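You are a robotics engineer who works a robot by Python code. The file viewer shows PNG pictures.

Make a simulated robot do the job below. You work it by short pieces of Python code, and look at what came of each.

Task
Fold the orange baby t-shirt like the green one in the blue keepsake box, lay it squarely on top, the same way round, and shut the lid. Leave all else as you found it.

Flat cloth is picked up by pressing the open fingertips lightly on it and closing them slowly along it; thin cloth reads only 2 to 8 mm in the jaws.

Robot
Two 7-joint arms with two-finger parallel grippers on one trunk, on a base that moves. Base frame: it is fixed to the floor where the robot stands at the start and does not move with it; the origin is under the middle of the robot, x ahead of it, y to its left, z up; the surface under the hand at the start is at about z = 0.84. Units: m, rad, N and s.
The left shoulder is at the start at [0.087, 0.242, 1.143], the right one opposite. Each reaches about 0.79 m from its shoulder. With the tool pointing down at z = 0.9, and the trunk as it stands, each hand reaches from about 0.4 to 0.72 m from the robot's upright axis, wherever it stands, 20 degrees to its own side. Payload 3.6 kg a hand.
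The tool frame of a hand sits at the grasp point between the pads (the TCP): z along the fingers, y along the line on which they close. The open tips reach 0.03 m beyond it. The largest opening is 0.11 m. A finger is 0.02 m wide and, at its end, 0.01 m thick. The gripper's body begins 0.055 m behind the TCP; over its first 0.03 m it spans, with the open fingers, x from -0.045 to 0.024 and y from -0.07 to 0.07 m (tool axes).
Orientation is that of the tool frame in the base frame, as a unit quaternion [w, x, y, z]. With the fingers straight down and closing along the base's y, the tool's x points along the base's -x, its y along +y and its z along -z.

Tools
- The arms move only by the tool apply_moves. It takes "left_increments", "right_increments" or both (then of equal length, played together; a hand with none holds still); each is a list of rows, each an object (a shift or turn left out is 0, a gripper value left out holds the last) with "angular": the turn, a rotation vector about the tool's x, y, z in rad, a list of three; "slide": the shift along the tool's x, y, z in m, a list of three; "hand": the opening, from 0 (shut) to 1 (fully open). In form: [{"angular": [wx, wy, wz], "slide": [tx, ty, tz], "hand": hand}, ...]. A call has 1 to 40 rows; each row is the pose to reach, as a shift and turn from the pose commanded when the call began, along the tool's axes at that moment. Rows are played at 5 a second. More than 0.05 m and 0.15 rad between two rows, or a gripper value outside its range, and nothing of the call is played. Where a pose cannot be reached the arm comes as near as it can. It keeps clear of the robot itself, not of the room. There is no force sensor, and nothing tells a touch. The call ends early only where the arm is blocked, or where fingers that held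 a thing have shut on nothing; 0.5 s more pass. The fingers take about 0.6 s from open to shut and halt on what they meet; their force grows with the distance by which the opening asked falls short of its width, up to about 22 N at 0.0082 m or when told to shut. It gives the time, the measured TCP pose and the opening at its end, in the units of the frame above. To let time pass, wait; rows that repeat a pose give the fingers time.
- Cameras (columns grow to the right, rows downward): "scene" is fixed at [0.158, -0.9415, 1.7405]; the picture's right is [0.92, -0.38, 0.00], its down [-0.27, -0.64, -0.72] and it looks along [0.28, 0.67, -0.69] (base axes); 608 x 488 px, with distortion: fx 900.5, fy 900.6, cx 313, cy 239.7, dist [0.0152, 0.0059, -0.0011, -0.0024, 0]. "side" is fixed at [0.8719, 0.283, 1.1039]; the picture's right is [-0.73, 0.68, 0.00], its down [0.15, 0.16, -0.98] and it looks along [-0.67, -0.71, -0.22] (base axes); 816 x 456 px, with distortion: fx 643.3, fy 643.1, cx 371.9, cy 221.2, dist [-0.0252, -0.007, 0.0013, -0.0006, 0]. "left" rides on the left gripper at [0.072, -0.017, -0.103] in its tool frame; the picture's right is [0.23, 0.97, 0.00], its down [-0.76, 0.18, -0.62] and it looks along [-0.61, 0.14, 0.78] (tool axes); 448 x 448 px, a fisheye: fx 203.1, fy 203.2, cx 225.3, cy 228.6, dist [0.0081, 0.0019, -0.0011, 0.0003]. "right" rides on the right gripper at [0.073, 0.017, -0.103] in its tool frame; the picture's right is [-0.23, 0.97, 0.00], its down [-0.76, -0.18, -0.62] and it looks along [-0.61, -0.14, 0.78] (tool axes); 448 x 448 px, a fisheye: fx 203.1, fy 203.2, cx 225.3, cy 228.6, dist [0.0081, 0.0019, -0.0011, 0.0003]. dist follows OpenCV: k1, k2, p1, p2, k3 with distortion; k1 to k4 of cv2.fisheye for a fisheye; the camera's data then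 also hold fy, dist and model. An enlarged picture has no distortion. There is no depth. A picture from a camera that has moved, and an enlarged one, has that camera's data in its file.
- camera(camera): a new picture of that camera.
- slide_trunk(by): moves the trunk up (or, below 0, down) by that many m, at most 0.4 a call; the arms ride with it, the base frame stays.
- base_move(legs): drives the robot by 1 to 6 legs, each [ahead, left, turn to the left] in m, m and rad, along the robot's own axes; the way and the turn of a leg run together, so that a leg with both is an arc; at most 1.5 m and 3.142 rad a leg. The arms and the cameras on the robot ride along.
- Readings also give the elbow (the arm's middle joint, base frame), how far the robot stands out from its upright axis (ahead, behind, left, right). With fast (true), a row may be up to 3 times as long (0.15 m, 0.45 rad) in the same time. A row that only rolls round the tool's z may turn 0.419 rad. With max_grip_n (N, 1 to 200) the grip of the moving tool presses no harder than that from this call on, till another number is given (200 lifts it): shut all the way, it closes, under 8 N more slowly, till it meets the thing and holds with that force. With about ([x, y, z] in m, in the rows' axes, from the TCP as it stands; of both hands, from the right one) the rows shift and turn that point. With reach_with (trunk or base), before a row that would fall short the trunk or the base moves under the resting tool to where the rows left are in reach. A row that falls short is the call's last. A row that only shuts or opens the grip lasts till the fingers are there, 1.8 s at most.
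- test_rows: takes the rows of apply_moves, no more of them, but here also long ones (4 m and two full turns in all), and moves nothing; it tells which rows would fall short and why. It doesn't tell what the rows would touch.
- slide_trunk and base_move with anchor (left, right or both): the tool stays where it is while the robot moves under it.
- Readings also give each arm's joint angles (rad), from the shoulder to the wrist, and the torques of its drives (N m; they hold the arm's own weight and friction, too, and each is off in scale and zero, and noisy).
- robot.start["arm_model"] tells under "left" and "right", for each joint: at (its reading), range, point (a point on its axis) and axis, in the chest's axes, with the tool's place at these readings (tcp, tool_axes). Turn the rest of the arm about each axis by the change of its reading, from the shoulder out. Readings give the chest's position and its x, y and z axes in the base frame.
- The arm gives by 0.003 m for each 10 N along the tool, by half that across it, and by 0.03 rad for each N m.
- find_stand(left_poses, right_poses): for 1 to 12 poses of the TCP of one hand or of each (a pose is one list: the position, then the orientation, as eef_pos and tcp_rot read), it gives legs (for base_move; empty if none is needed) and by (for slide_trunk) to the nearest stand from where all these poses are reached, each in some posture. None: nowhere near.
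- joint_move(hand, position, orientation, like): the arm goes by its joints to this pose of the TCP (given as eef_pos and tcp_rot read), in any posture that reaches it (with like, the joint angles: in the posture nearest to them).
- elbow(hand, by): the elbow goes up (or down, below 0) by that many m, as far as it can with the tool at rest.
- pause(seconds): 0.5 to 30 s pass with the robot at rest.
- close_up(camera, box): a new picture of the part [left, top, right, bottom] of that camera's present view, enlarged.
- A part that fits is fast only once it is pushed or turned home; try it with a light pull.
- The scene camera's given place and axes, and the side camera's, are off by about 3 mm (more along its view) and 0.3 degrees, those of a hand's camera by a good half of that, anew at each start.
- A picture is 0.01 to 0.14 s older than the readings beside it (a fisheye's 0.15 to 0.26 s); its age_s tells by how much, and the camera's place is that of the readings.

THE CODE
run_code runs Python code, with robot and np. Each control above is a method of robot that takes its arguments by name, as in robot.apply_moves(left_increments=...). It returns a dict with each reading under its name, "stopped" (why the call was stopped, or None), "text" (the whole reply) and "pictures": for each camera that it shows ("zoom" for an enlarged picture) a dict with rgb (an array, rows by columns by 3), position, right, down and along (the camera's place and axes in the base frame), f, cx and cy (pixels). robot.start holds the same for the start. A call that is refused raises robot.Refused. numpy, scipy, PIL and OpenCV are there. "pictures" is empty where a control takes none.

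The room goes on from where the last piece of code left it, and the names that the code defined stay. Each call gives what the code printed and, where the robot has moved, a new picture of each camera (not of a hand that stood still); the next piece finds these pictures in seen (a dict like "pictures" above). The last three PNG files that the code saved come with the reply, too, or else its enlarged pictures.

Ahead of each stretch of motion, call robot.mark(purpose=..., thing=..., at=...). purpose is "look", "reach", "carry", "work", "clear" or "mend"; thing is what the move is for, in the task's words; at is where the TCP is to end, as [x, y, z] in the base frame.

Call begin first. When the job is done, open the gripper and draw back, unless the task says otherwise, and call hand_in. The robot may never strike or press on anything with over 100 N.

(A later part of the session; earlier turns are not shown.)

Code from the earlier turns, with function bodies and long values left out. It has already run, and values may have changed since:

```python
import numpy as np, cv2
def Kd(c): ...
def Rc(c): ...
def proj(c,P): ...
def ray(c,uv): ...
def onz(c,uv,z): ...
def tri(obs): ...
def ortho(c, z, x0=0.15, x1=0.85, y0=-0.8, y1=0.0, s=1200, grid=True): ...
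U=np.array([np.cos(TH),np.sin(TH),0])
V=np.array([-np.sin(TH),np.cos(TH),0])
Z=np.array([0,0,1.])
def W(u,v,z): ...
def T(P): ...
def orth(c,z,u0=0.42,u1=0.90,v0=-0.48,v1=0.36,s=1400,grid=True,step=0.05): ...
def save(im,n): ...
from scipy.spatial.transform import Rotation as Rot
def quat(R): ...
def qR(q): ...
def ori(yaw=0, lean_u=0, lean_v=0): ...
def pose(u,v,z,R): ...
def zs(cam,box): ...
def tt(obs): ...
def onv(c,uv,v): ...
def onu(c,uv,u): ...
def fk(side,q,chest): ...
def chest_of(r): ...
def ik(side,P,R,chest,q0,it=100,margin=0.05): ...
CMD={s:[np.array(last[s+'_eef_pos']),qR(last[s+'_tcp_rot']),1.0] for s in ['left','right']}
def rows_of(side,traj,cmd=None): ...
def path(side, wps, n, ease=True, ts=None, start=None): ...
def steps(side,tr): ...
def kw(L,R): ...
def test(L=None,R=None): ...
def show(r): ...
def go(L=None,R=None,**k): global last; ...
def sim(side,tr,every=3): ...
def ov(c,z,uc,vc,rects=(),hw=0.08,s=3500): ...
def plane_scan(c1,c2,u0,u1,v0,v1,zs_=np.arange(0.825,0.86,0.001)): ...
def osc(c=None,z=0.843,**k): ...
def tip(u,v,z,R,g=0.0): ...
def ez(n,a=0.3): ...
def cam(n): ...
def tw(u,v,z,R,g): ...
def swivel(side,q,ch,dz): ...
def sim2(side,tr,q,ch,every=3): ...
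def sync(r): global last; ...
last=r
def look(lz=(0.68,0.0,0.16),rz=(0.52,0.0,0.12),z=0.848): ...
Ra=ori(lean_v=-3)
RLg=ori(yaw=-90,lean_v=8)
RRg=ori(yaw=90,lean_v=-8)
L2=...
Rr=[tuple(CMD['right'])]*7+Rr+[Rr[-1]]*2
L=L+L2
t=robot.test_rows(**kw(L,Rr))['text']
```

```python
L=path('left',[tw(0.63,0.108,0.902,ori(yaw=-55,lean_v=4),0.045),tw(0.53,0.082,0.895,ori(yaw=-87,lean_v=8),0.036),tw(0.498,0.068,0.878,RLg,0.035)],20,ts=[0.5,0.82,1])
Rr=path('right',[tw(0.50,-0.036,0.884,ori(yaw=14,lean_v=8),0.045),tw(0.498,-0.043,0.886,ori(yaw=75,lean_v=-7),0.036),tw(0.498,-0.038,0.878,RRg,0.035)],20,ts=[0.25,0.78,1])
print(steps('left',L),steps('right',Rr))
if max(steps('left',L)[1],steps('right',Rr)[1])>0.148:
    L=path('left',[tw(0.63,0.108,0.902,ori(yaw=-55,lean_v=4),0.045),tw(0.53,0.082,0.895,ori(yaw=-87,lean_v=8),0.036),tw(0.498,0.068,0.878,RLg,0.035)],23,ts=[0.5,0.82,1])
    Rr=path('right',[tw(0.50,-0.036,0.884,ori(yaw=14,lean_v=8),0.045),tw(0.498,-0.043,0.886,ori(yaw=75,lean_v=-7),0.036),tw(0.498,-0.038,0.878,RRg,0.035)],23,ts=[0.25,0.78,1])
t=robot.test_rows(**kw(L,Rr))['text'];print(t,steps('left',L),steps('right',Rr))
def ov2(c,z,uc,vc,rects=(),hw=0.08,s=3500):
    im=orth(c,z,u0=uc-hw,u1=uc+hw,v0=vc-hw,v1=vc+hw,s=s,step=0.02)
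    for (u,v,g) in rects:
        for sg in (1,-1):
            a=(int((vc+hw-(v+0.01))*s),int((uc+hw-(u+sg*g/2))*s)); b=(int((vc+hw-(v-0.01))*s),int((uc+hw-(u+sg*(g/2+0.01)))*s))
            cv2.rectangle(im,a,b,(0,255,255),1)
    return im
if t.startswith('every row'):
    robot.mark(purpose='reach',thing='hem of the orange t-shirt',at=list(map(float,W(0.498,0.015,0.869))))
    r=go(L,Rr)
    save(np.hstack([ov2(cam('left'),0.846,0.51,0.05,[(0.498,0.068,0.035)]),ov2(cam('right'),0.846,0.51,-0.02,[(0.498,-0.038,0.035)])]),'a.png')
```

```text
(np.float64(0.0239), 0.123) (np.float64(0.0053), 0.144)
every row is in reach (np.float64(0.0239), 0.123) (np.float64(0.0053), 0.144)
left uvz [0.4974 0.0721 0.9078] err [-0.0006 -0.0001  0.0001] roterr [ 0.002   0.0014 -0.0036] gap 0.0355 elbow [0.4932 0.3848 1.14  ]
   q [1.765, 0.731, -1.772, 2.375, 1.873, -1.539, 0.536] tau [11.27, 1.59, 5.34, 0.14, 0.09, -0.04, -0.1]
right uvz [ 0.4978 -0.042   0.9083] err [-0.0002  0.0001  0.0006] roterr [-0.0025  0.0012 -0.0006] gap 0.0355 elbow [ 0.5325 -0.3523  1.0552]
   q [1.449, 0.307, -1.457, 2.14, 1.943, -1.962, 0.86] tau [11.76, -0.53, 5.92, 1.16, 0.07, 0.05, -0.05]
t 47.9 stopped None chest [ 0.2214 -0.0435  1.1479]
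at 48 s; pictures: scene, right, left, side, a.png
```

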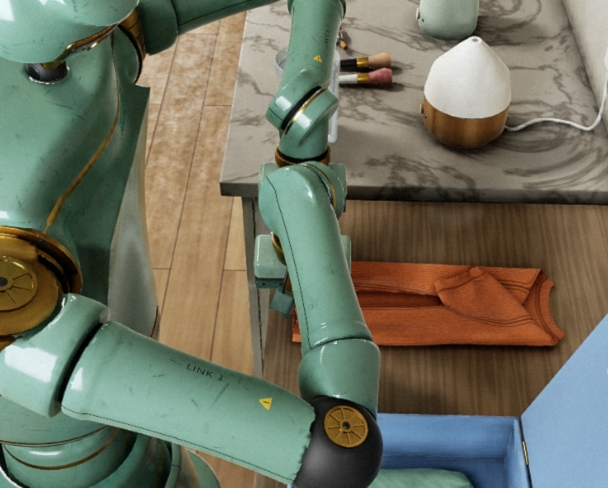

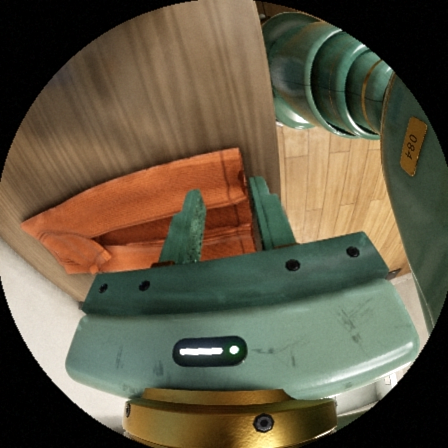

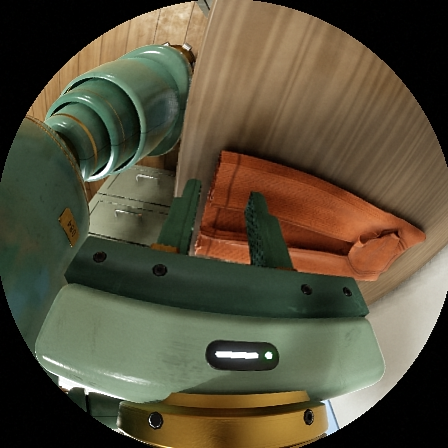

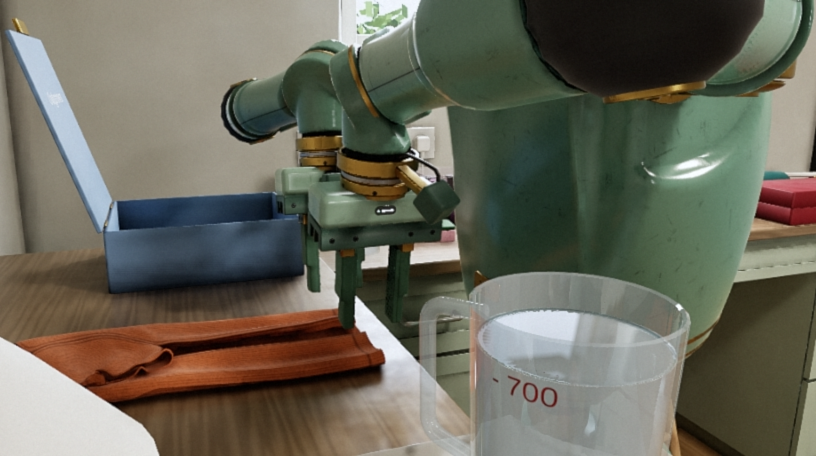

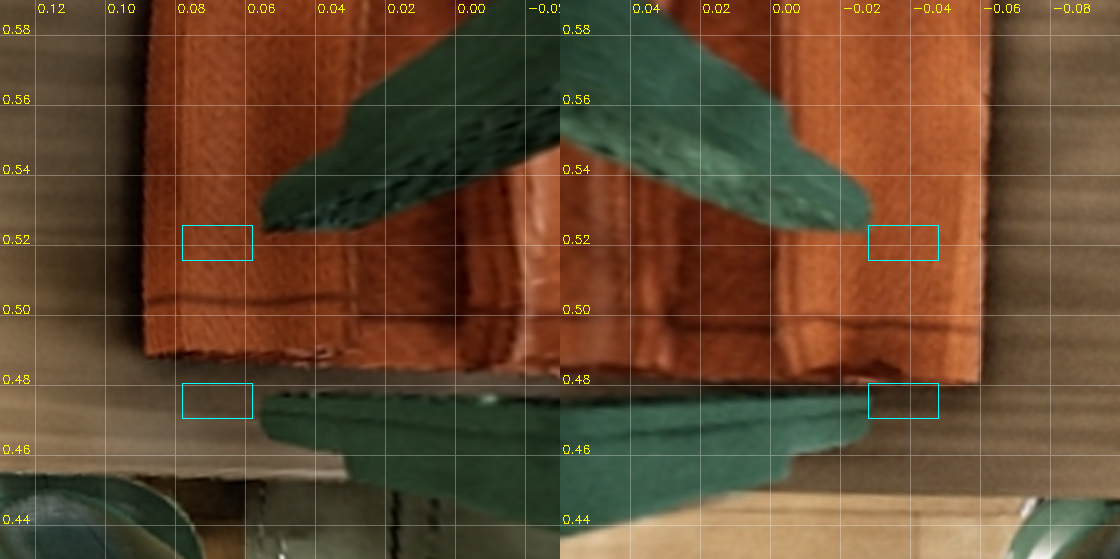

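```python
RLh=ori(yaw=-90,lean_v=7,lean_u=-6);RRh=ori(yaw=90,lean_v=-7,lean_u=-6)
LA=path('left',[tw(0.502,0.069,0.856,RLh,0.035),tw(0.503,0.069,0.8405,RLh,0.035)],7,ts=[0.55,1])
RA=path('right',[tw(0.496,-0.040,0.856,RRh,0.035),tw(0.496,-0.040,0.8408,RRh,0.035)],7,ts=[0.55,1])
for s in np.arange(1,9)/8:
    g=0.035*(1-s)
    LA.append(tip(0.503+0.013*s,0.069,0.8395,RLh,g))
    RA.append(tip(0.496+0.013*s,-0.040,0.8398,RRh,g))
LA+= [LA[-1]];RA+=[RA[-1]]
t=robot.test_rows(**kw(LA,RA))['text'];print(t)
if t.startswith('every row'):
    r=go(LA,RA)
    save(np.hstack([zs('left',[150,130,330,270])['rgb'],zs('right',[130,130,310,270])['rgb']]),'b.png')
    save(zs('side',[260,280,420,400])['rgb'],'c.png')
    save(osc(cam('scene'),0.848),'a.png')
```

```text
every row is in reach
left uvz [0.511  0.0718 0.8713] err [-0.0019 -0.0009  0.0022] roterr [ 0.0017 -0.0056  0.0044] gap 0.0086 elbow [0.4962 0.3784 1.115 ]
   q [1.674, 0.705, -1.827, 2.36, 1.628, -1.543, 0.609] tau [10.65, 1.3, 3.92, -0.28, -0.16, -0.25, 0.0]
right uvz [ 0.505  -0.043   0.8723] err [-0.0009  0.0006  0.0029] roterr [-0.0002 -0.0017  0.0023] gap 0.0042 elbow [ 0.5237 -0.3517  1.0291]
   q [1.367, 0.302, -1.518, 2.142, 1.74, -1.979, 0.873] tau [9.83, -0.84, 4.2, 0.8, -0.23, -0.22, -0.07]
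t 51.5 stopped None chest [ 0.2208 -0.0435  1.1475]
at 51 s; pictures: scene, right, left, side, b.png, c.png, a.png
```

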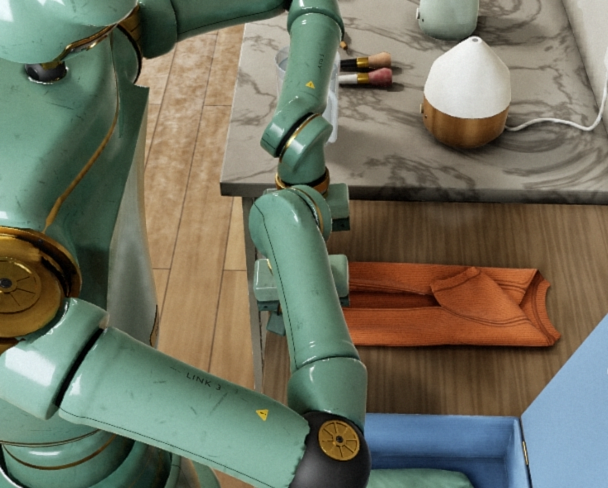

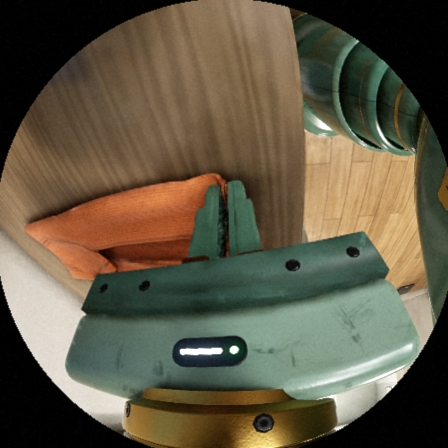

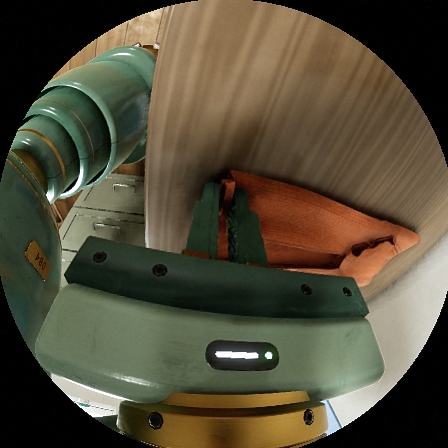

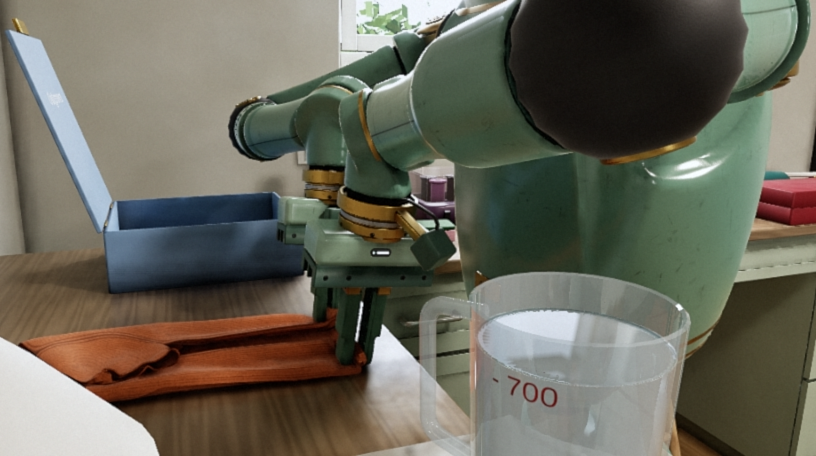

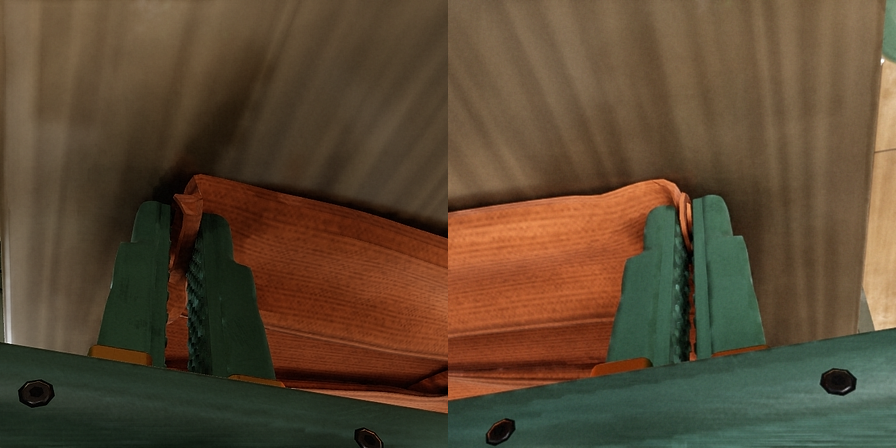

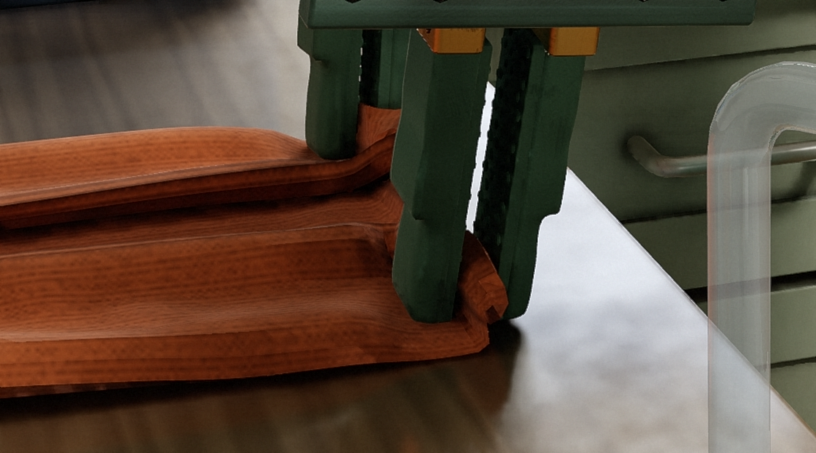

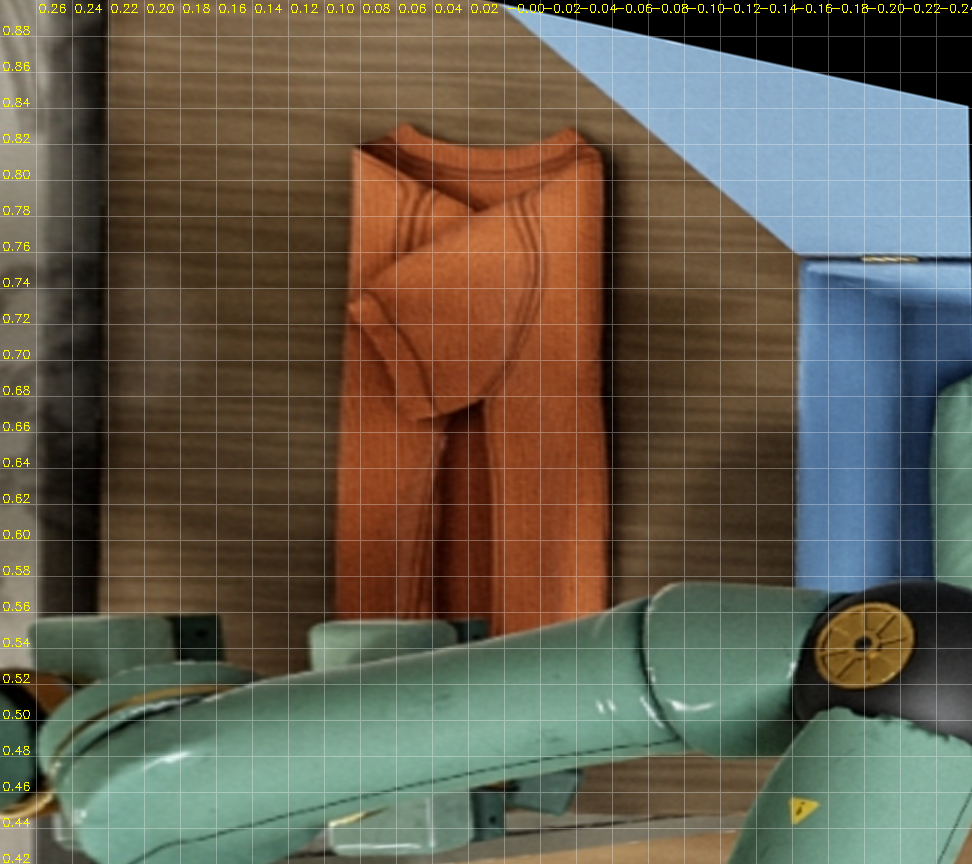

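```python
def pairpath(wps,n,ts=None,dl=(0.0035,0.069),dr=(-0.0035,-0.040),sl=None,sr=None,ease=True,lv=7):
    # wps: (u,z,lean_u,gap,dv)
    Lw=[tw(w[0]+dl[0],dl[1]+w[4],w[1],ori(yaw=-90,lean_v=lv,lean_u=w[2]),w[3]) for w in wps]
    Rw=[tw(w[0]+dr[0],dr[1]+w[4],w[1],ori(yaw=90,lean_v=-lv,lean_u=w[2]),w[3]) for w in wps]
    return path('left',Lw,n,ts=ts,start=sl,ease=ease),path('right',Rw,n,ts=ts,start=sr,ease=ease)
L1,R1=pairpath([(0.497,0.875,-6,0,0),(0.475,0.935,-4,0,0),(0.468,0.985,0,0,0)],14)
L2,R2=pairpath([(0.545,0.985,10,0,0),(0.62,0.93,22,0,0),(0.675,0.872,30,0,0)],14,sl=L1[-1],sr=R1[-1])
t=robot.test_rows(**kw(L1+L2,R1+R2))['text'];print(t)
sim('left',L1+L2,4);sim('right',R1+R2,4)
if t.startswith('every row'):
    robot.mark(purpose='work',thing='hem of the orange t-shirt, folded up to the collar',at=list(map(float,W(0.69,0.015,0.90))))
    r=go(L1,R1)
    save(osc(cam('scene'),0.846),'a.png')
    save(zs('side',[40,150,460,456])['rgb'],'c.png')
```

```text
every row is in reach
0 [0.5107 0.0726 0.8738] e0.0000 [ 1.68  0.71 -1.82  2.36  1.64 -1.54  0.6 ] elb [0.49 0.38 1.12] wr [0.49 0.1  1.06]
4 [0.4928 0.0726 0.9159] e0.0000 [ 1.8   0.72 -1.79  2.45  1.79 -1.58  0.67] elb [0.5  0.38 1.15] wr [0.47 0.1  1.1 ]
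8 [0.4752 0.0726 0.9726] e0.0020 [ 2.07  0.7  -1.81  2.49  2.05 -1.49  0.63] elb [0.49 0.38 1.22] wr [0.47 0.09 1.16]
12 [0.4715 0.0727 1.0107] e0.0002 [ 2.17  0.72 -1.75  2.46  2.27 -1.52  0.56] elb [0.48 0.38 1.24] wr [0.47 0.1  1.2 ]
16 [0.5099 0.0726 1.0147] e0.0000 [ 2.13  0.71 -1.75  2.27  2.38 -1.58  0.39] elb [0.48 0.38 1.23] wr [0.52 0.1  1.2 ]
20 [0.5947 0.0725 0.9949] e0.0000 [ 2.    0.59 -1.78  1.79  2.6  -1.75  0.09] elb [0.51 0.35 1.2 ] wr [0.65 0.09 1.18]
24 [0.6671 0.0723 0.9271] e0.0000 [ 1.81  0.37 -1.83  1.23  2.75 -1.95 -0.16] elb [0.54 0.28 1.15] wr [0.75 0.09 1.1 ]
27 [0.6935 0.0722 0.8978] e0.0000 [ 1.71  0.24 -1.81  0.91  2.81 -2.1  -0.24] elb [0.55 0.24 1.12] wr [0.79 0.09 1.06]
0 [ 0.5037 -0.0436  0.8741] e0.0000 [ 1.37  0.3  -1.52  2.15  1.75 -1.98  0.88] elb [ 0.52 -0.35  1.03] wr [ 0.48 -0.07  1.06]
4 [ 0.4857 -0.0436  0.9161] e0.0000 [ 1.5   0.28 -1.5   2.23  1.9  -2.01  1.  ] elb [ 0.54 -0.35  1.07] wr [ 0.47 -0.07  1.1 ]
8 [ 0.4682 -0.0436  0.9727] e0.0000 [ 1.66  0.26 -1.43  2.26  2.13 -2.    1.08] elb [ 0.55 -0.34  1.12] wr [ 0.46 -0.07  1.16]
12 [ 0.4645 -0.0437  1.0107] e0.0001 [ 1.75  0.26 -1.36  2.23  2.3  -1.99  1.05] elb [ 0.55 -0.34  1.15] wr [ 0.46 -0.07  1.2 ]
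16 [ 0.5029 -0.0436  1.0147] e0.0000 [ 1.71  0.29 -1.33  2.06  2.37 -2.03  0.89] elb [ 0.55 -0.35  1.14] wr [ 0.52 -0.07  1.2 ]
20 [ 0.5877 -0.0435  0.9949] e0.0000 [ 1.63  0.24 -1.32  1.61  2.51 -2.16  0.57] elb [ 0.55 -0.33  1.11] wr [ 0.64 -0.07  1.18]
24 [ 0.6601 -0.0433  0.9271] e0.0000 [ 1.53  0.05 -1.31  1.01  2.55 -2.31  0.24] elb [ 0.55 -0.27  1.08] wr [ 0.74 -0.06  1.1 ]
27 [ 0.6865 -0.0432  0.8978] e0.0001 [ 1.52 -0.12 -1.29  0.58  2.52 -2.39  0.03] elb [ 0.54 -0.22  1.08] wr [ 0.78 -0.06  1.06]
left uvz [0.4711 0.0725 1.0153] err [-0.0004 -0.0002  0.0005] roterr [0.0034 0.0013 0.0009] gap 0.0071 elbow [0.4807 0.3834 1.224 ]
   q [2.087, 0.728, -1.646, 2.45, 2.313, -1.623, 0.618] tau [11.39, -0.01, 4.69, -2.61, 0.16, -0.13, 0.02]
right uvz [ 0.4644 -0.0433  1.015 ] err [-0.0001  0.0003  0.0002] roterr [-0.0028 -0.0038 -0.0037] gap 0.004 elbow [ 0.5484 -0.3389  1.153 ]
   q [1.768, 0.258, -1.36, 2.225, 2.314, -1.988, 1.059] tau [10.51, -0.35, 5.53, -1.52, 0.01, 0.04, -0.01]
t 54.6 stopped None chest [ 0.2214 -0.0433  1.1473]
at 55 s; pictures: scene, right, left, side, a.png, c.png
```

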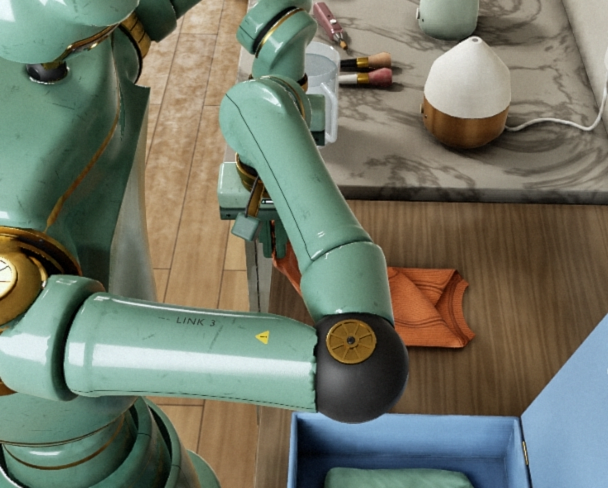

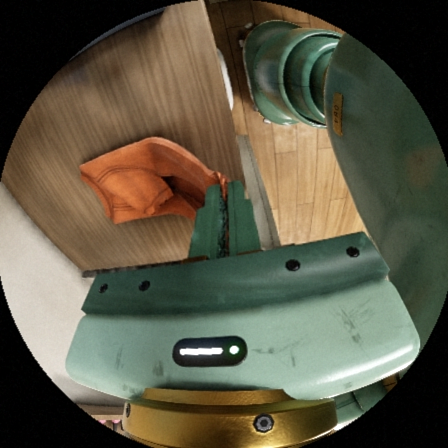

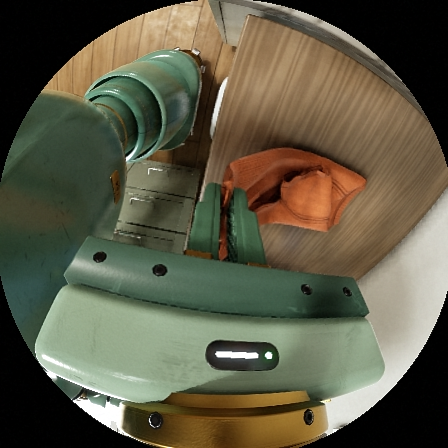

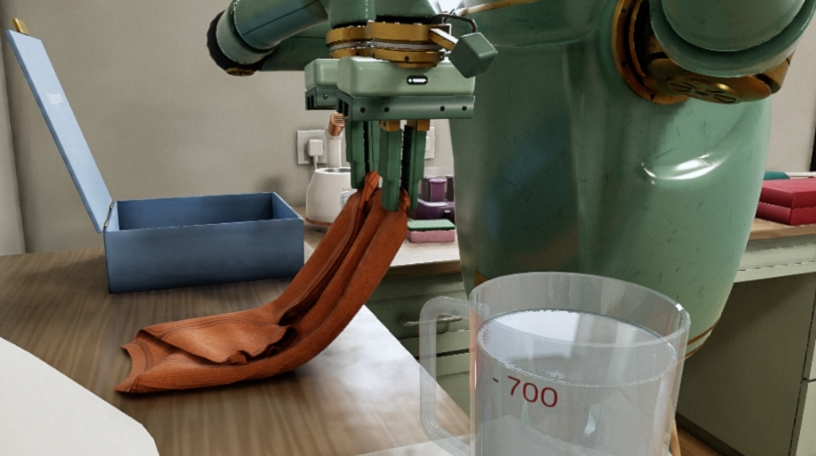

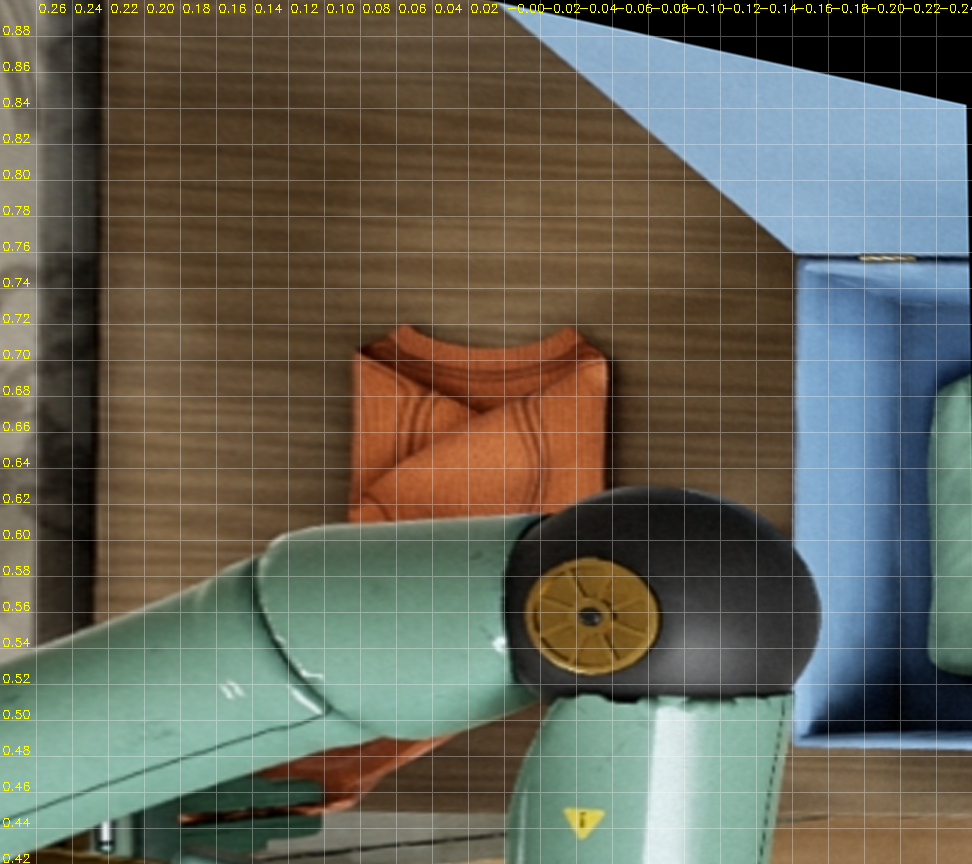

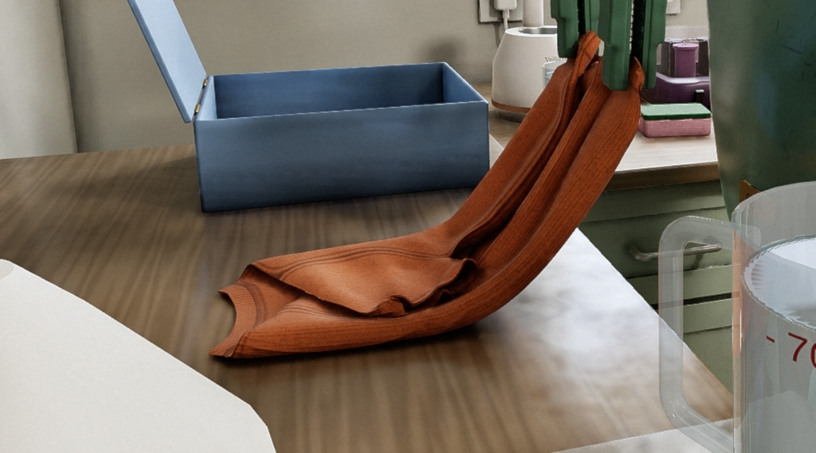

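```python
L2,R2=pairpath([(0.545,0.977,9,0,-0.001),(0.615,0.942,20,0,-0.002),(0.660,0.895,27,0,-0.003),(0.675,0.873,30,0,-0.003)],16)
t=robot.test_rows(**kw(L2,R2))['text'];print(t)
if t.startswith('every row'):
    r=go(L2,R2)
    save(osc(cam('scene'),0.846),'a.png')
    save(np.hstack([ov2(cam('left'),0.85,0.63,0.03,hw=0.12,s=2400),ov2(cam('right'),0.85,0.63,0.0,hw=0.12,s=2400)]),'b.png')
    save(zs('side',[60,240,400,440])['rgb'],'c.png')
```

```text
every row is in reach
left uvz [0.6934 0.0693 0.8983] err [-0.0001  0.0002 -0.0005] roterr [-0.0025 -0.0014  0.0064] gap 0.0067 elbow [0.5482 0.2462 1.11  ]
   q [1.655, 0.25, -1.679, 0.925, 2.745, -2.166, -0.161] tau [18.93, 1.05, 4.6, -0.66, 0.38, -0.12, 0.04]
right uvz [ 0.6858 -0.0468  0.9   ] err [-0.0007 -0.0006  0.0012] roterr [ 0.0019 -0.0045 -0.0009] gap 0.004 elbow [ 0.5416 -0.2303  1.0818]
   q [1.529, -0.087, -1.325, 0.637, 2.546, -2.372, 0.042] tau [16.52, -1.44, 3.49, 1.2, 0.41, -0.11, -0.03]
t 58.9 stopped None chest [ 0.2211 -0.0437  1.1483]
at 59 s; pictures: scene, right, left, side, a.png, b.png, c.png
```

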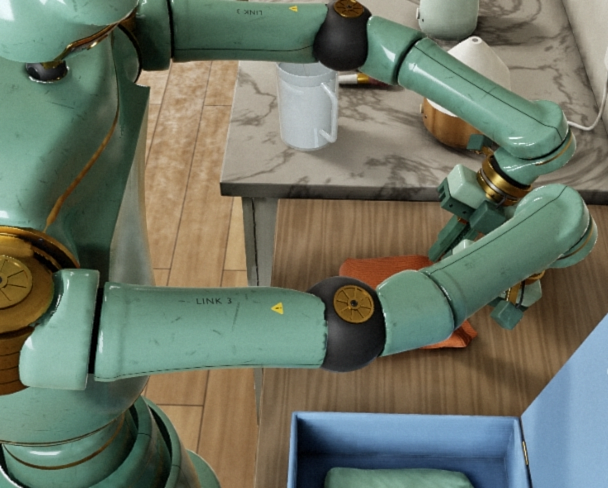

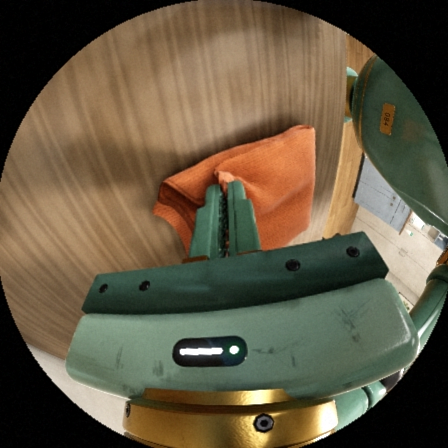

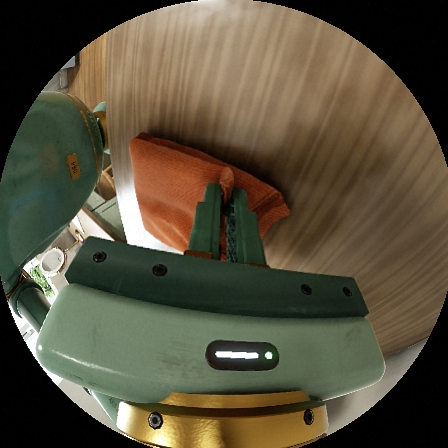

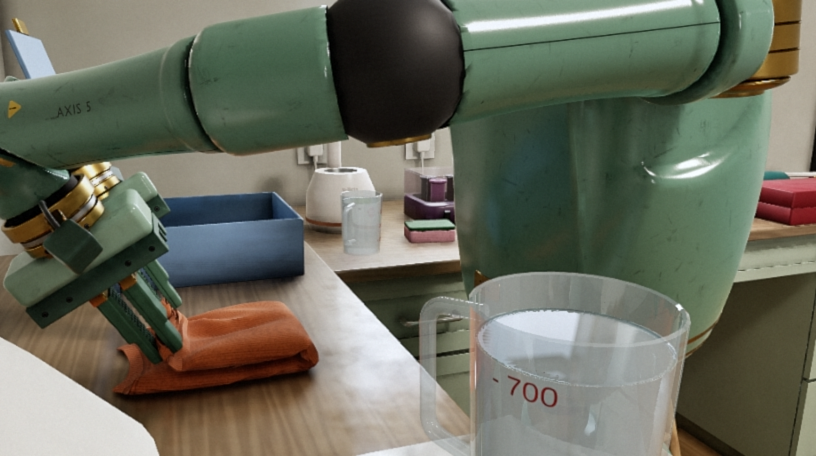

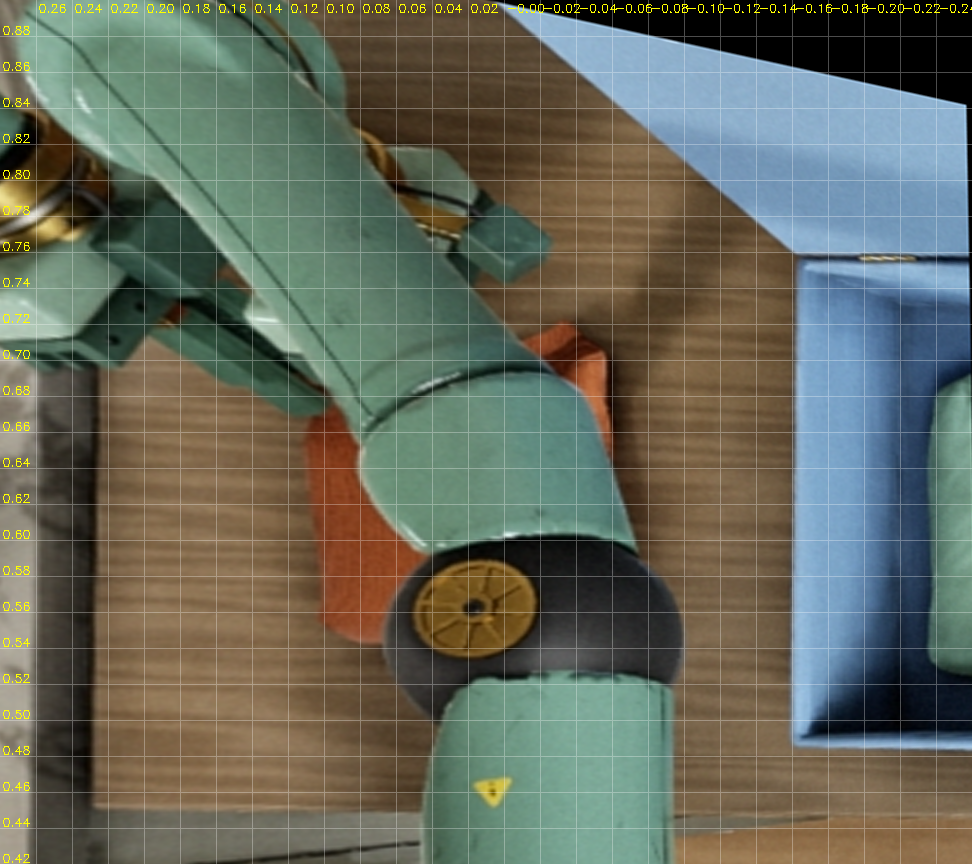

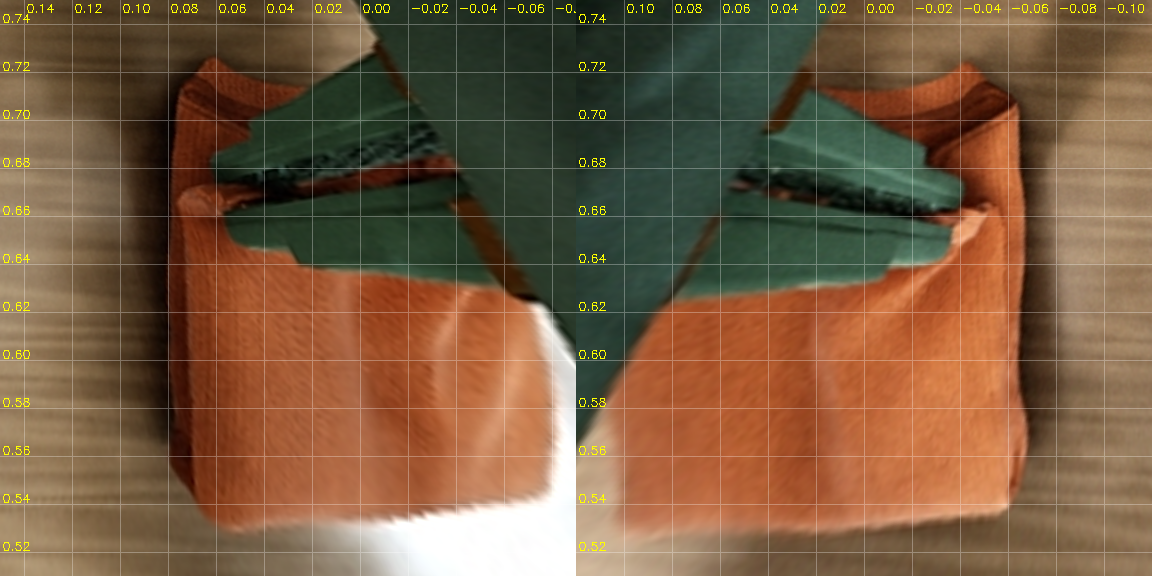

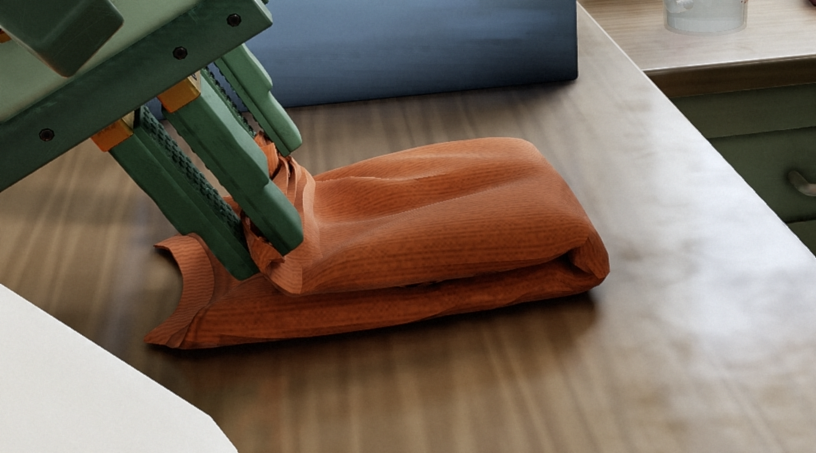

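```python
ch=chest_of(last)
base=np.array(last['robot x, y, heading']);print(T([base[0],base[1],0]))
def chest_at(du,dv,dth):
    b=np.array([base[0],base[1],0]);Rz=Rot.from_rotvec(Z*np.radians(dth)).as_matrix()
    return (b+du*U+dv*V+Rz@(ch[0]-b),Rz@ch[1])
def seq(side,q,chs,wps,n=6):
    p,R,_,_=fk(side,q,chs)
    for w in wps:
        tr=path(side,[w],n,start=(p,R,0),ease=False)
        for (p,R,h) in tr: q,e=ik(side,p,R,chs,q)
        pts=fk(side,q,chs)[2]; print('  ',side,T(p),'e%.4f'%e,np.round(q,2),'elb',np.round(T(pts[3]),2),'wr',np.round(T(pts[5]),2))
    return q
for spin in ['left','right']:
    print('spin by',spin)
    ql=np.array(last['left_joint angles']);qr=np.array(last['right_joint angles'])
    yl,yr=-90,90
    if spin=='left':
        ql=seq('left',ql,ch,[tw(0.62,0.01,0.845,ori(yaw=y),0) for y in (-90,-180,-270)]);yl=-270
        qr=seq('right',qr,ch,[tw(0.55,-0.15,0.93,ori(yaw=90,lean_v=-10),0)])
    else:
        qr=seq('right',qr,ch,[tw(0.62,0.01,0.845,ori(yaw=y),0) for y in (90,180,270)]);yr=270
        ql=seq('left',ql,ch,[tw(0.55,0.17,0.92,ori(yaw=-90,lean_v=10),0)])
    ql=seq('left',ql,ch,[tw(0.54,0.065,0.84,ori(yaw=yl,lean_v=10,lean_u=-6),0),tw(0.56,0.065,1.10,ori(yaw=yl,lean_v=10),0)])
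    qr=seq('right',qr,ch,[tw(0.54,-0.04,0.84,ori(yaw=yr,lean_v=-10,lean_u=-6),0),tw(0.56,-0.04,1.10,ori(yaw=yr,lean_v=-10),0)])
    c2=chest_at(0.0,-0.025,-20)
    ql=seq('left',ql,c2,[tw(0.53,-0.27,1.10,ori(yaw=yl,lean_v=10),0),tw(0.53,-0.27,1.02,ori(yaw=yl,lean_v=10),0),tw(0.66,-0.27,0.89,ori(yaw=yl,lean_v=10,lean_u=15),0)])
    qr=seq('right',qr,c2,[tw(0.53,-0.375,1.10,ori(yaw=yr,lean_v=-10),0),tw(0.53,-0.375,1.02,ori(yaw=yr,lean_v=-10),0),tw(0.66,-0.375,0.89,ori(yaw=yr,lean_v=-10,lean_u=15),0)])
```

```text
[ 0.1542 -0.0428  0.    ]
spin by left
   left [0.62  0.01  0.875] e0.0000 [ 1.7   0.37 -1.75  1.75  1.98 -1.65  0.32] elb [0.54 0.28 1.12] wr [0.62 0.01 1.07]
   left [0.62  0.01  0.875] e0.0001 [ 1.54  0.38 -1.56  1.75  1.95 -1.86 -1.18] elb [0.53 0.29 1.08] wr [0.62 0.01 1.07]
   left [0.62  0.01  0.875] e0.0001 [ 1.39  0.36 -1.37  1.75  1.95 -2.08 -2.68] elb [0.52 0.28 1.04] wr [0.62 0.01 1.07]
   right [ 0.55   -0.1552  0.9595] e0.0000 [ 1.46  0.69 -1.24  2.2   2.16 -2.01  0.56] elb [ 0.49 -0.46  1.08] wr [ 0.55 -0.19  1.15]
   left [0.5369 0.0702 0.8694] e0.0000 [ 1.18  0.72 -1.28  2.28  1.7  -1.91 -2.64] elb [0.46 0.38 1.01] wr [0.52 0.1  1.06]
   left [0.56   0.0702 1.1295] e0.0000 [ 1.96  0.65 -1.22  2.    2.72 -2.18 -2.5 ] elb [0.5  0.36 1.21] wr [0.56 0.1  1.32]
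   right [ 0.5369 -0.0452  0.8694] e0.0000 [ 1.27  0.34 -1.4   2.07  1.69 -1.97  0.71] elb [ 0.51 -0.36  1.01] wr [ 0.52 -0.08  1.06]
   right [ 0.56   -0.0452  1.1295] e0.0000 [ 1.95  0.29 -1.22  1.8   2.6  -2.15  0.77] elb [ 0.54 -0.35  1.21] wr [ 0.56 -0.08  1.32]
   left [ 0.53   -0.2648  1.1295] e0.0000 [ 2.06  0.13 -1.36  1.64  2.49 -2.   -2.13] elb [0.6  0.04 1.24] wr [ 0.53 -0.23  1.32]
   left [ 0.53   -0.2648  1.0495] e0.0000 [ 1.88  0.15 -1.41  1.76  2.27 -1.9  -2.13] elb [0.62 0.04 1.19] wr [ 0.53 -0.23  1.24]
   left [ 0.6678 -0.265   0.9185] e0.0001 [ 1.52  0.13 -1.31  1.11  2.18 -1.92 -2.81] elb [0.61 0.04 1.08] wr [ 0.72 -0.23  1.1 ]
   right [ 0.53   -0.3802  1.1295] e0.0000 [ 1.91  0.7  -1.22  1.77  2.8  -2.36  0.15] elb [ 0.33 -0.58  1.2 ] wr [ 0.53 -0.41  1.32]
   right [ 0.53   -0.3802  1.0495] e0.0000 [ 1.67  0.73 -1.15  1.89  2.56 -2.26  0.09] elb [ 0.32 -0.59  1.13] wr [ 0.53 -0.41  1.24]
   right [ 0.6678 -0.38    0.9185] e0.0001 [ 1.52  0.16 -1.16  0.82  2.3  -2.4  -0.4 ] elb [ 0.43 -0.45  1.08] wr [ 0.72 -0.41  1.1 ]
spin by right
   right [0.62  0.01  0.875] e0.0000 [ 1.47  0.04 -1.47  1.45  1.93 -1.98  0.47] elb [ 0.54 -0.27  1.06] wr [0.62 0.01 1.06]
   right [0.62  0.01  0.875] e0.0001 [ 1.33  0.01 -1.3   1.45  1.88 -2.2  -1.03] elb [ 0.53 -0.26  1.02] wr [0.62 0.01 1.06]
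   right [0.62  0.01  0.875] e0.0001 [ 1.19 -0.04 -1.12  1.45  1.85 -2.43 -2.53] elb [ 0.51 -0.25  0.99] wr [0.62 0.01 1.06]
   left [0.55   0.1752 0.9495] e0.0000 [ 1.72  1.09 -1.56  2.26  2.12 -1.69  0.1 ] elb [0.41 0.46 1.14] wr [0.55 0.21 1.14]
   left [0.5369 0.0702 0.8694] e0.0000 [ 1.53  0.75 -1.66  2.28  1.64 -1.57  0.47] elb [0.48 0.39 1.09] wr [0.52 0.1  1.06]
   left [0.56   0.0702 1.1295] e0.0000 [ 2.18  0.69 -1.49  2.    2.68 -1.92  0.42] elb [0.48 0.37 1.25] wr [0.56 0.1  1.32]
   right [ 0.5369 -0.0452  0.8694] e0.0000 [ 0.99  0.26 -1.13  2.07  1.74 -2.36 -2.37] elb [ 0.47 -0.34  0.94] wr [ 0.52 -0.08  1.06]
   right [ 0.56   -0.0452  1.1295] e0.0000 [ 1.82  0.23 -1.07  1.8   2.66 -2.4  -2.17] elb [ 0.55 -0.33  1.18] wr [ 0.56 -0.08  1.32]
   left [ 0.53   -0.2648  1.1295] e0.0000 [ 2.25  0.15 -1.58  1.64  2.55 -1.72  0.8 ] elb [0.58 0.05 1.29] wr [ 0.53 -0.23  1.32]
   left [ 0.53   -0.2648  1.0495] e0.0000 [ 2.11  0.16 -1.65  1.76  2.32 -1.58  0.83] elb [0.6  0.05 1.25] wr [ 0.53 -0.23  1.24]
   left [ 0.6678 -0.265   0.9185] e0.0001 [ 1.7   0.15 -1.63  1.11  2.35 -1.67  0.19] elb [0.62 0.04 1.12] wr [ 0.72 -0.23  1.1 ]
   right [ 0.53   -0.3802  1.1295] e0.0002 [ 1.88  0.69 -1.18  1.77  2.82 -2.41 -2.95] elb [ 0.33 -0.58  1.19] wr [ 0.53 -0.41  1.32]
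   right [ 0.53   -0.3802  1.0495] e0.0000 [ 1.58  0.69 -1.04  1.89  2.6  -2.4  -2.95] elb [ 0.33 -0.58  1.12] wr [ 0.53 -0.41  1.24]
   right [ 0.6678 -0.38    0.9185] e0.0391 [ 1.35  0.19 -0.87  1.1   2.44 -2.84 -2.98] elb [ 0.41 -0.46  1.04] wr [ 0.69 -0.4   1.11]
at 59 s; pictures: none, as the robot has not moved
```

```python
L=[];Rr=[]
for (u,z,lu,g) in [(0.678,0.870,30,0),(0.681,0.867,30,0)]+[(0.681+0.016*s,0.867+0.012*s,30-16*s,0.006+0.046*s) for s in ez(7,0.6)]:
    L.append(tip(u+0.003,0.066,z,ori(yaw=-90,lean_v=7,lean_u=lu),g))
    Rr.append(tip(u-0.001,-0.043,z,ori(yaw=90,lean_v=-7,lean_u=lu),g))
t=robot.test_rows(**kw(L,Rr))['text'];print(t)
if t.startswith('every row'):
    robot.mark(purpose='clear',thing='hem of the orange t-shirt',at=list(map(float,L[-1][0])))
    r=go(L,Rr)
    save(np.hstack([ov2(cam('left'),0.855,0.63,0.03,hw=0.12,s=2400),ov2(cam('right'),0.855,0.63,0.0,hw=0.12,s=2400)]),'b.png')
    save(zs('side',[60,240,400,440])['rgb'],'c.png')
```

```text
every row is in reach
left uvz [0.707  0.0688 0.9083] err [-0.0003 -0.0008  0.0004] roterr [-0.0005 -0.0016 -0.003 ] gap 0.0519 elbow [0.5392 0.2867 1.1111]
   q [1.642, 0.382, -1.553, 1.223, 2.368, -1.932, -0.124] tau [17.99, 1.06, 5.95, -0.65, 0.35, -0.12, -0.07]
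right uvz [ 0.702  -0.0468  0.909 ] err [-0.0012 -0.0002  0.0011] roterr [ 0.0019 -0.0011  0.0029] gap 0.0517 elbow [ 0.5469 -0.2772  1.0799]
   q [1.524, 0.061, -1.311, 1.004, 2.231, -2.103, 0.054] tau [15.92, -1.13, 4.62, 1.41, 0.4, 0.08, -0.06]
t 61.2 stopped None chest [ 0.2211 -0.0438  1.1481]
at 61 s; pictures: scene, right, left, side, b.png, c.png
```

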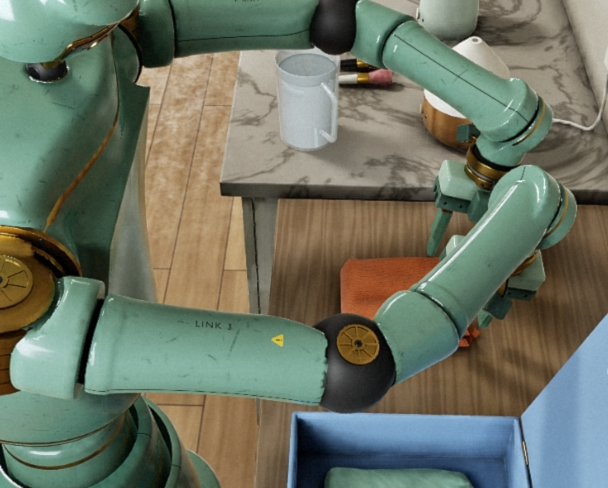

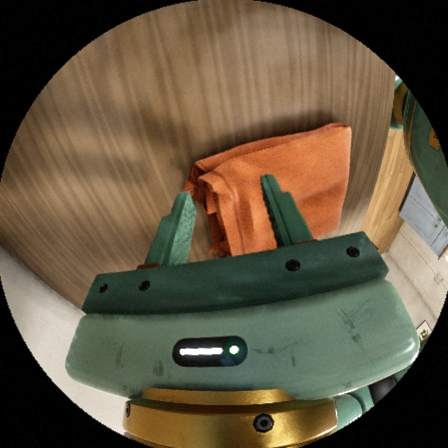

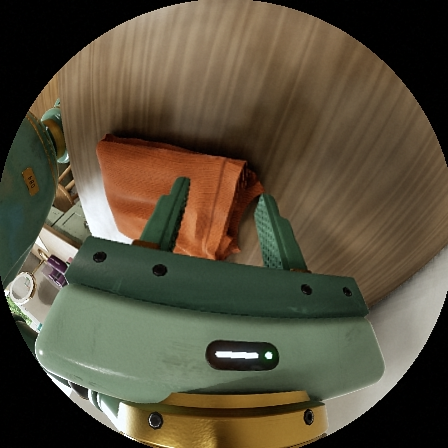

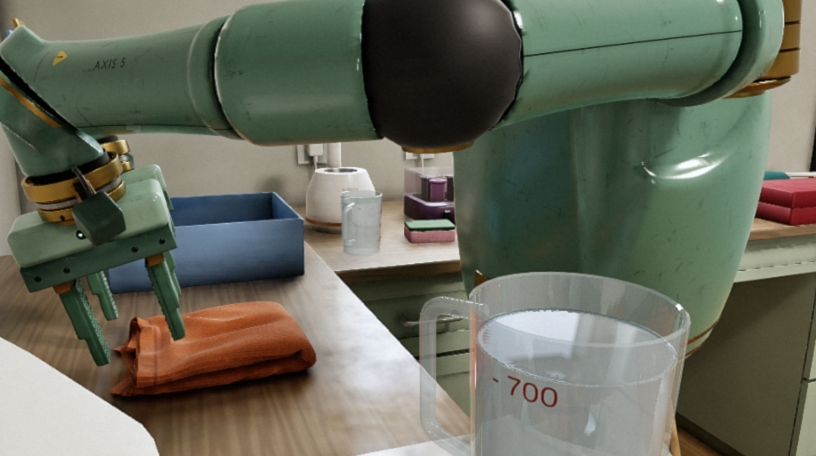

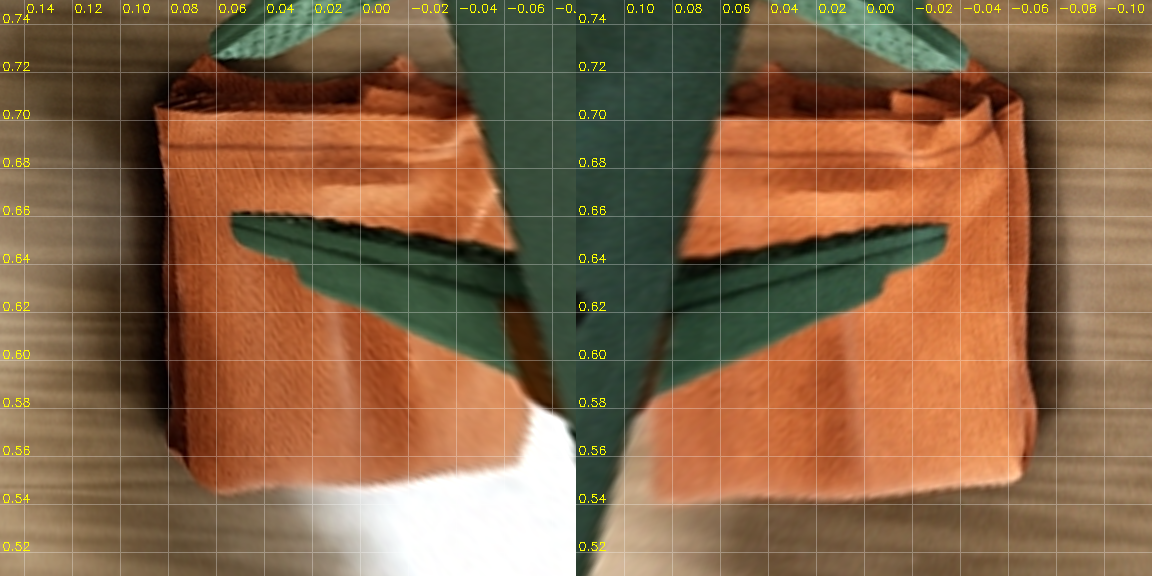

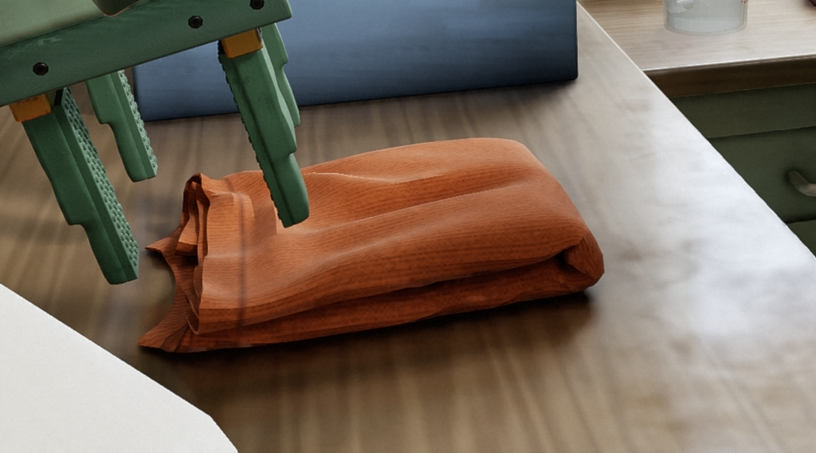

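```python
Rs=ori(yaw=90)
L=path('left',[tw(0.68,0.10,0.905,ori(yaw=-90,lean_v=7,lean_u=8),0.05),tw(0.60,0.175,0.925,ori(yaw=-90,lean_v=7),0.045)],10)
Rr=path('right',[tw(0.68,-0.03,0.897,ori(yaw=90,lean_v=-4,lean_u=6),0.065),tw(0.635,0.008,0.89,Rs,0.08)],10)
t=robot.test_rows(**kw(L,Rr))['text'];print(t);sim('left',L,9)
if t.startswith('every row'):
    robot.mark(purpose='reach',thing='folded orange t-shirt, to turn it round',at=list(map(float,W(0.635,0.008,0.875))))
    r=go(L,Rr)
    r=robot.elbow(hand='right',by=0.10);last=r;show(r)
    save(ov2(cam('right'),0.86,0.63,0.0,[(0.635,0.008,0.08)],hw=0.12,s=2400),'b.png')
```

```text
every row is in reach
0 [0.7046 0.0744 0.9126] e0.0001 [ 1.65  0.41 -1.55  1.26  2.36 -1.92 -0.11] elb [0.54 0.3  1.11] wr [0.75 0.1  1.1 ]
9 [0.6    0.1787 0.9548] e0.0001 [ 1.71  0.99 -1.51  2.06  2.17 -1.8   0.07] elb [0.44 0.44 1.14] wr [0.6  0.2  1.14]
left uvz [0.5994 0.1787 0.9546] err [-0.0006  0.0001 -0.0002] roterr [-0.0005 -0.001   0.0011] gap 0.046 elbow [0.4375 0.4423 1.135 ]
   q [1.703, 0.988, -1.508, 2.068, 2.173, -1.801, 0.073] tau [12.65, 0.54, 6.77, -0.54, 0.27, -0.06, -0.04]
right uvz [0.6347 0.0081 0.9208] err [-0.0003  0.0001  0.0008] roterr [-0.0022 -0.0033  0.0016] gap 0.0806 elbow [ 0.5482 -0.2679  1.0901]
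   q [1.569, 0.033, -1.438, 1.428, 2.053, -2.053, 0.487] tau [14.25, -0.98, 6.28, 0.74, 0.1, 0.0, -0.08]
t 63.7 stopped None chest [ 0.2216 -0.0431  1.1476]
left uvz [0.5996 0.1787 0.9547] err [-0.0004  0.     -0.0001] roterr [-0.0005 -0.001   0.0011] gap 0.046 elbow [0.4381 0.4413 1.135 ]
   q [1.703, 0.986, -1.508, 2.065, 2.175, -1.803, 0.073] tau [13.11, 1.52, 6.23, -0.35, 0.23, -0.07, 0.01]
right uvz [0.6336 0.0082 0.92  ] err [-0.0014  0.0002  0.    ] roterr [-0.005   0.0033 -0.0056] gap 0.0806 elbow [ 0.548  -0.2558  1.191 ]
   q [1.941, -0.01, -1.916, 1.422, 2.255, -1.506, 0.23] tau [14.88, 2.07, 6.0, -1.93, 0.07, -0.12, 0.01]
t 64.8 stopped None chest [ 0.2212 -0.043   1.1475]
at 65 s; pictures: scene, right, left, side, b.png
```

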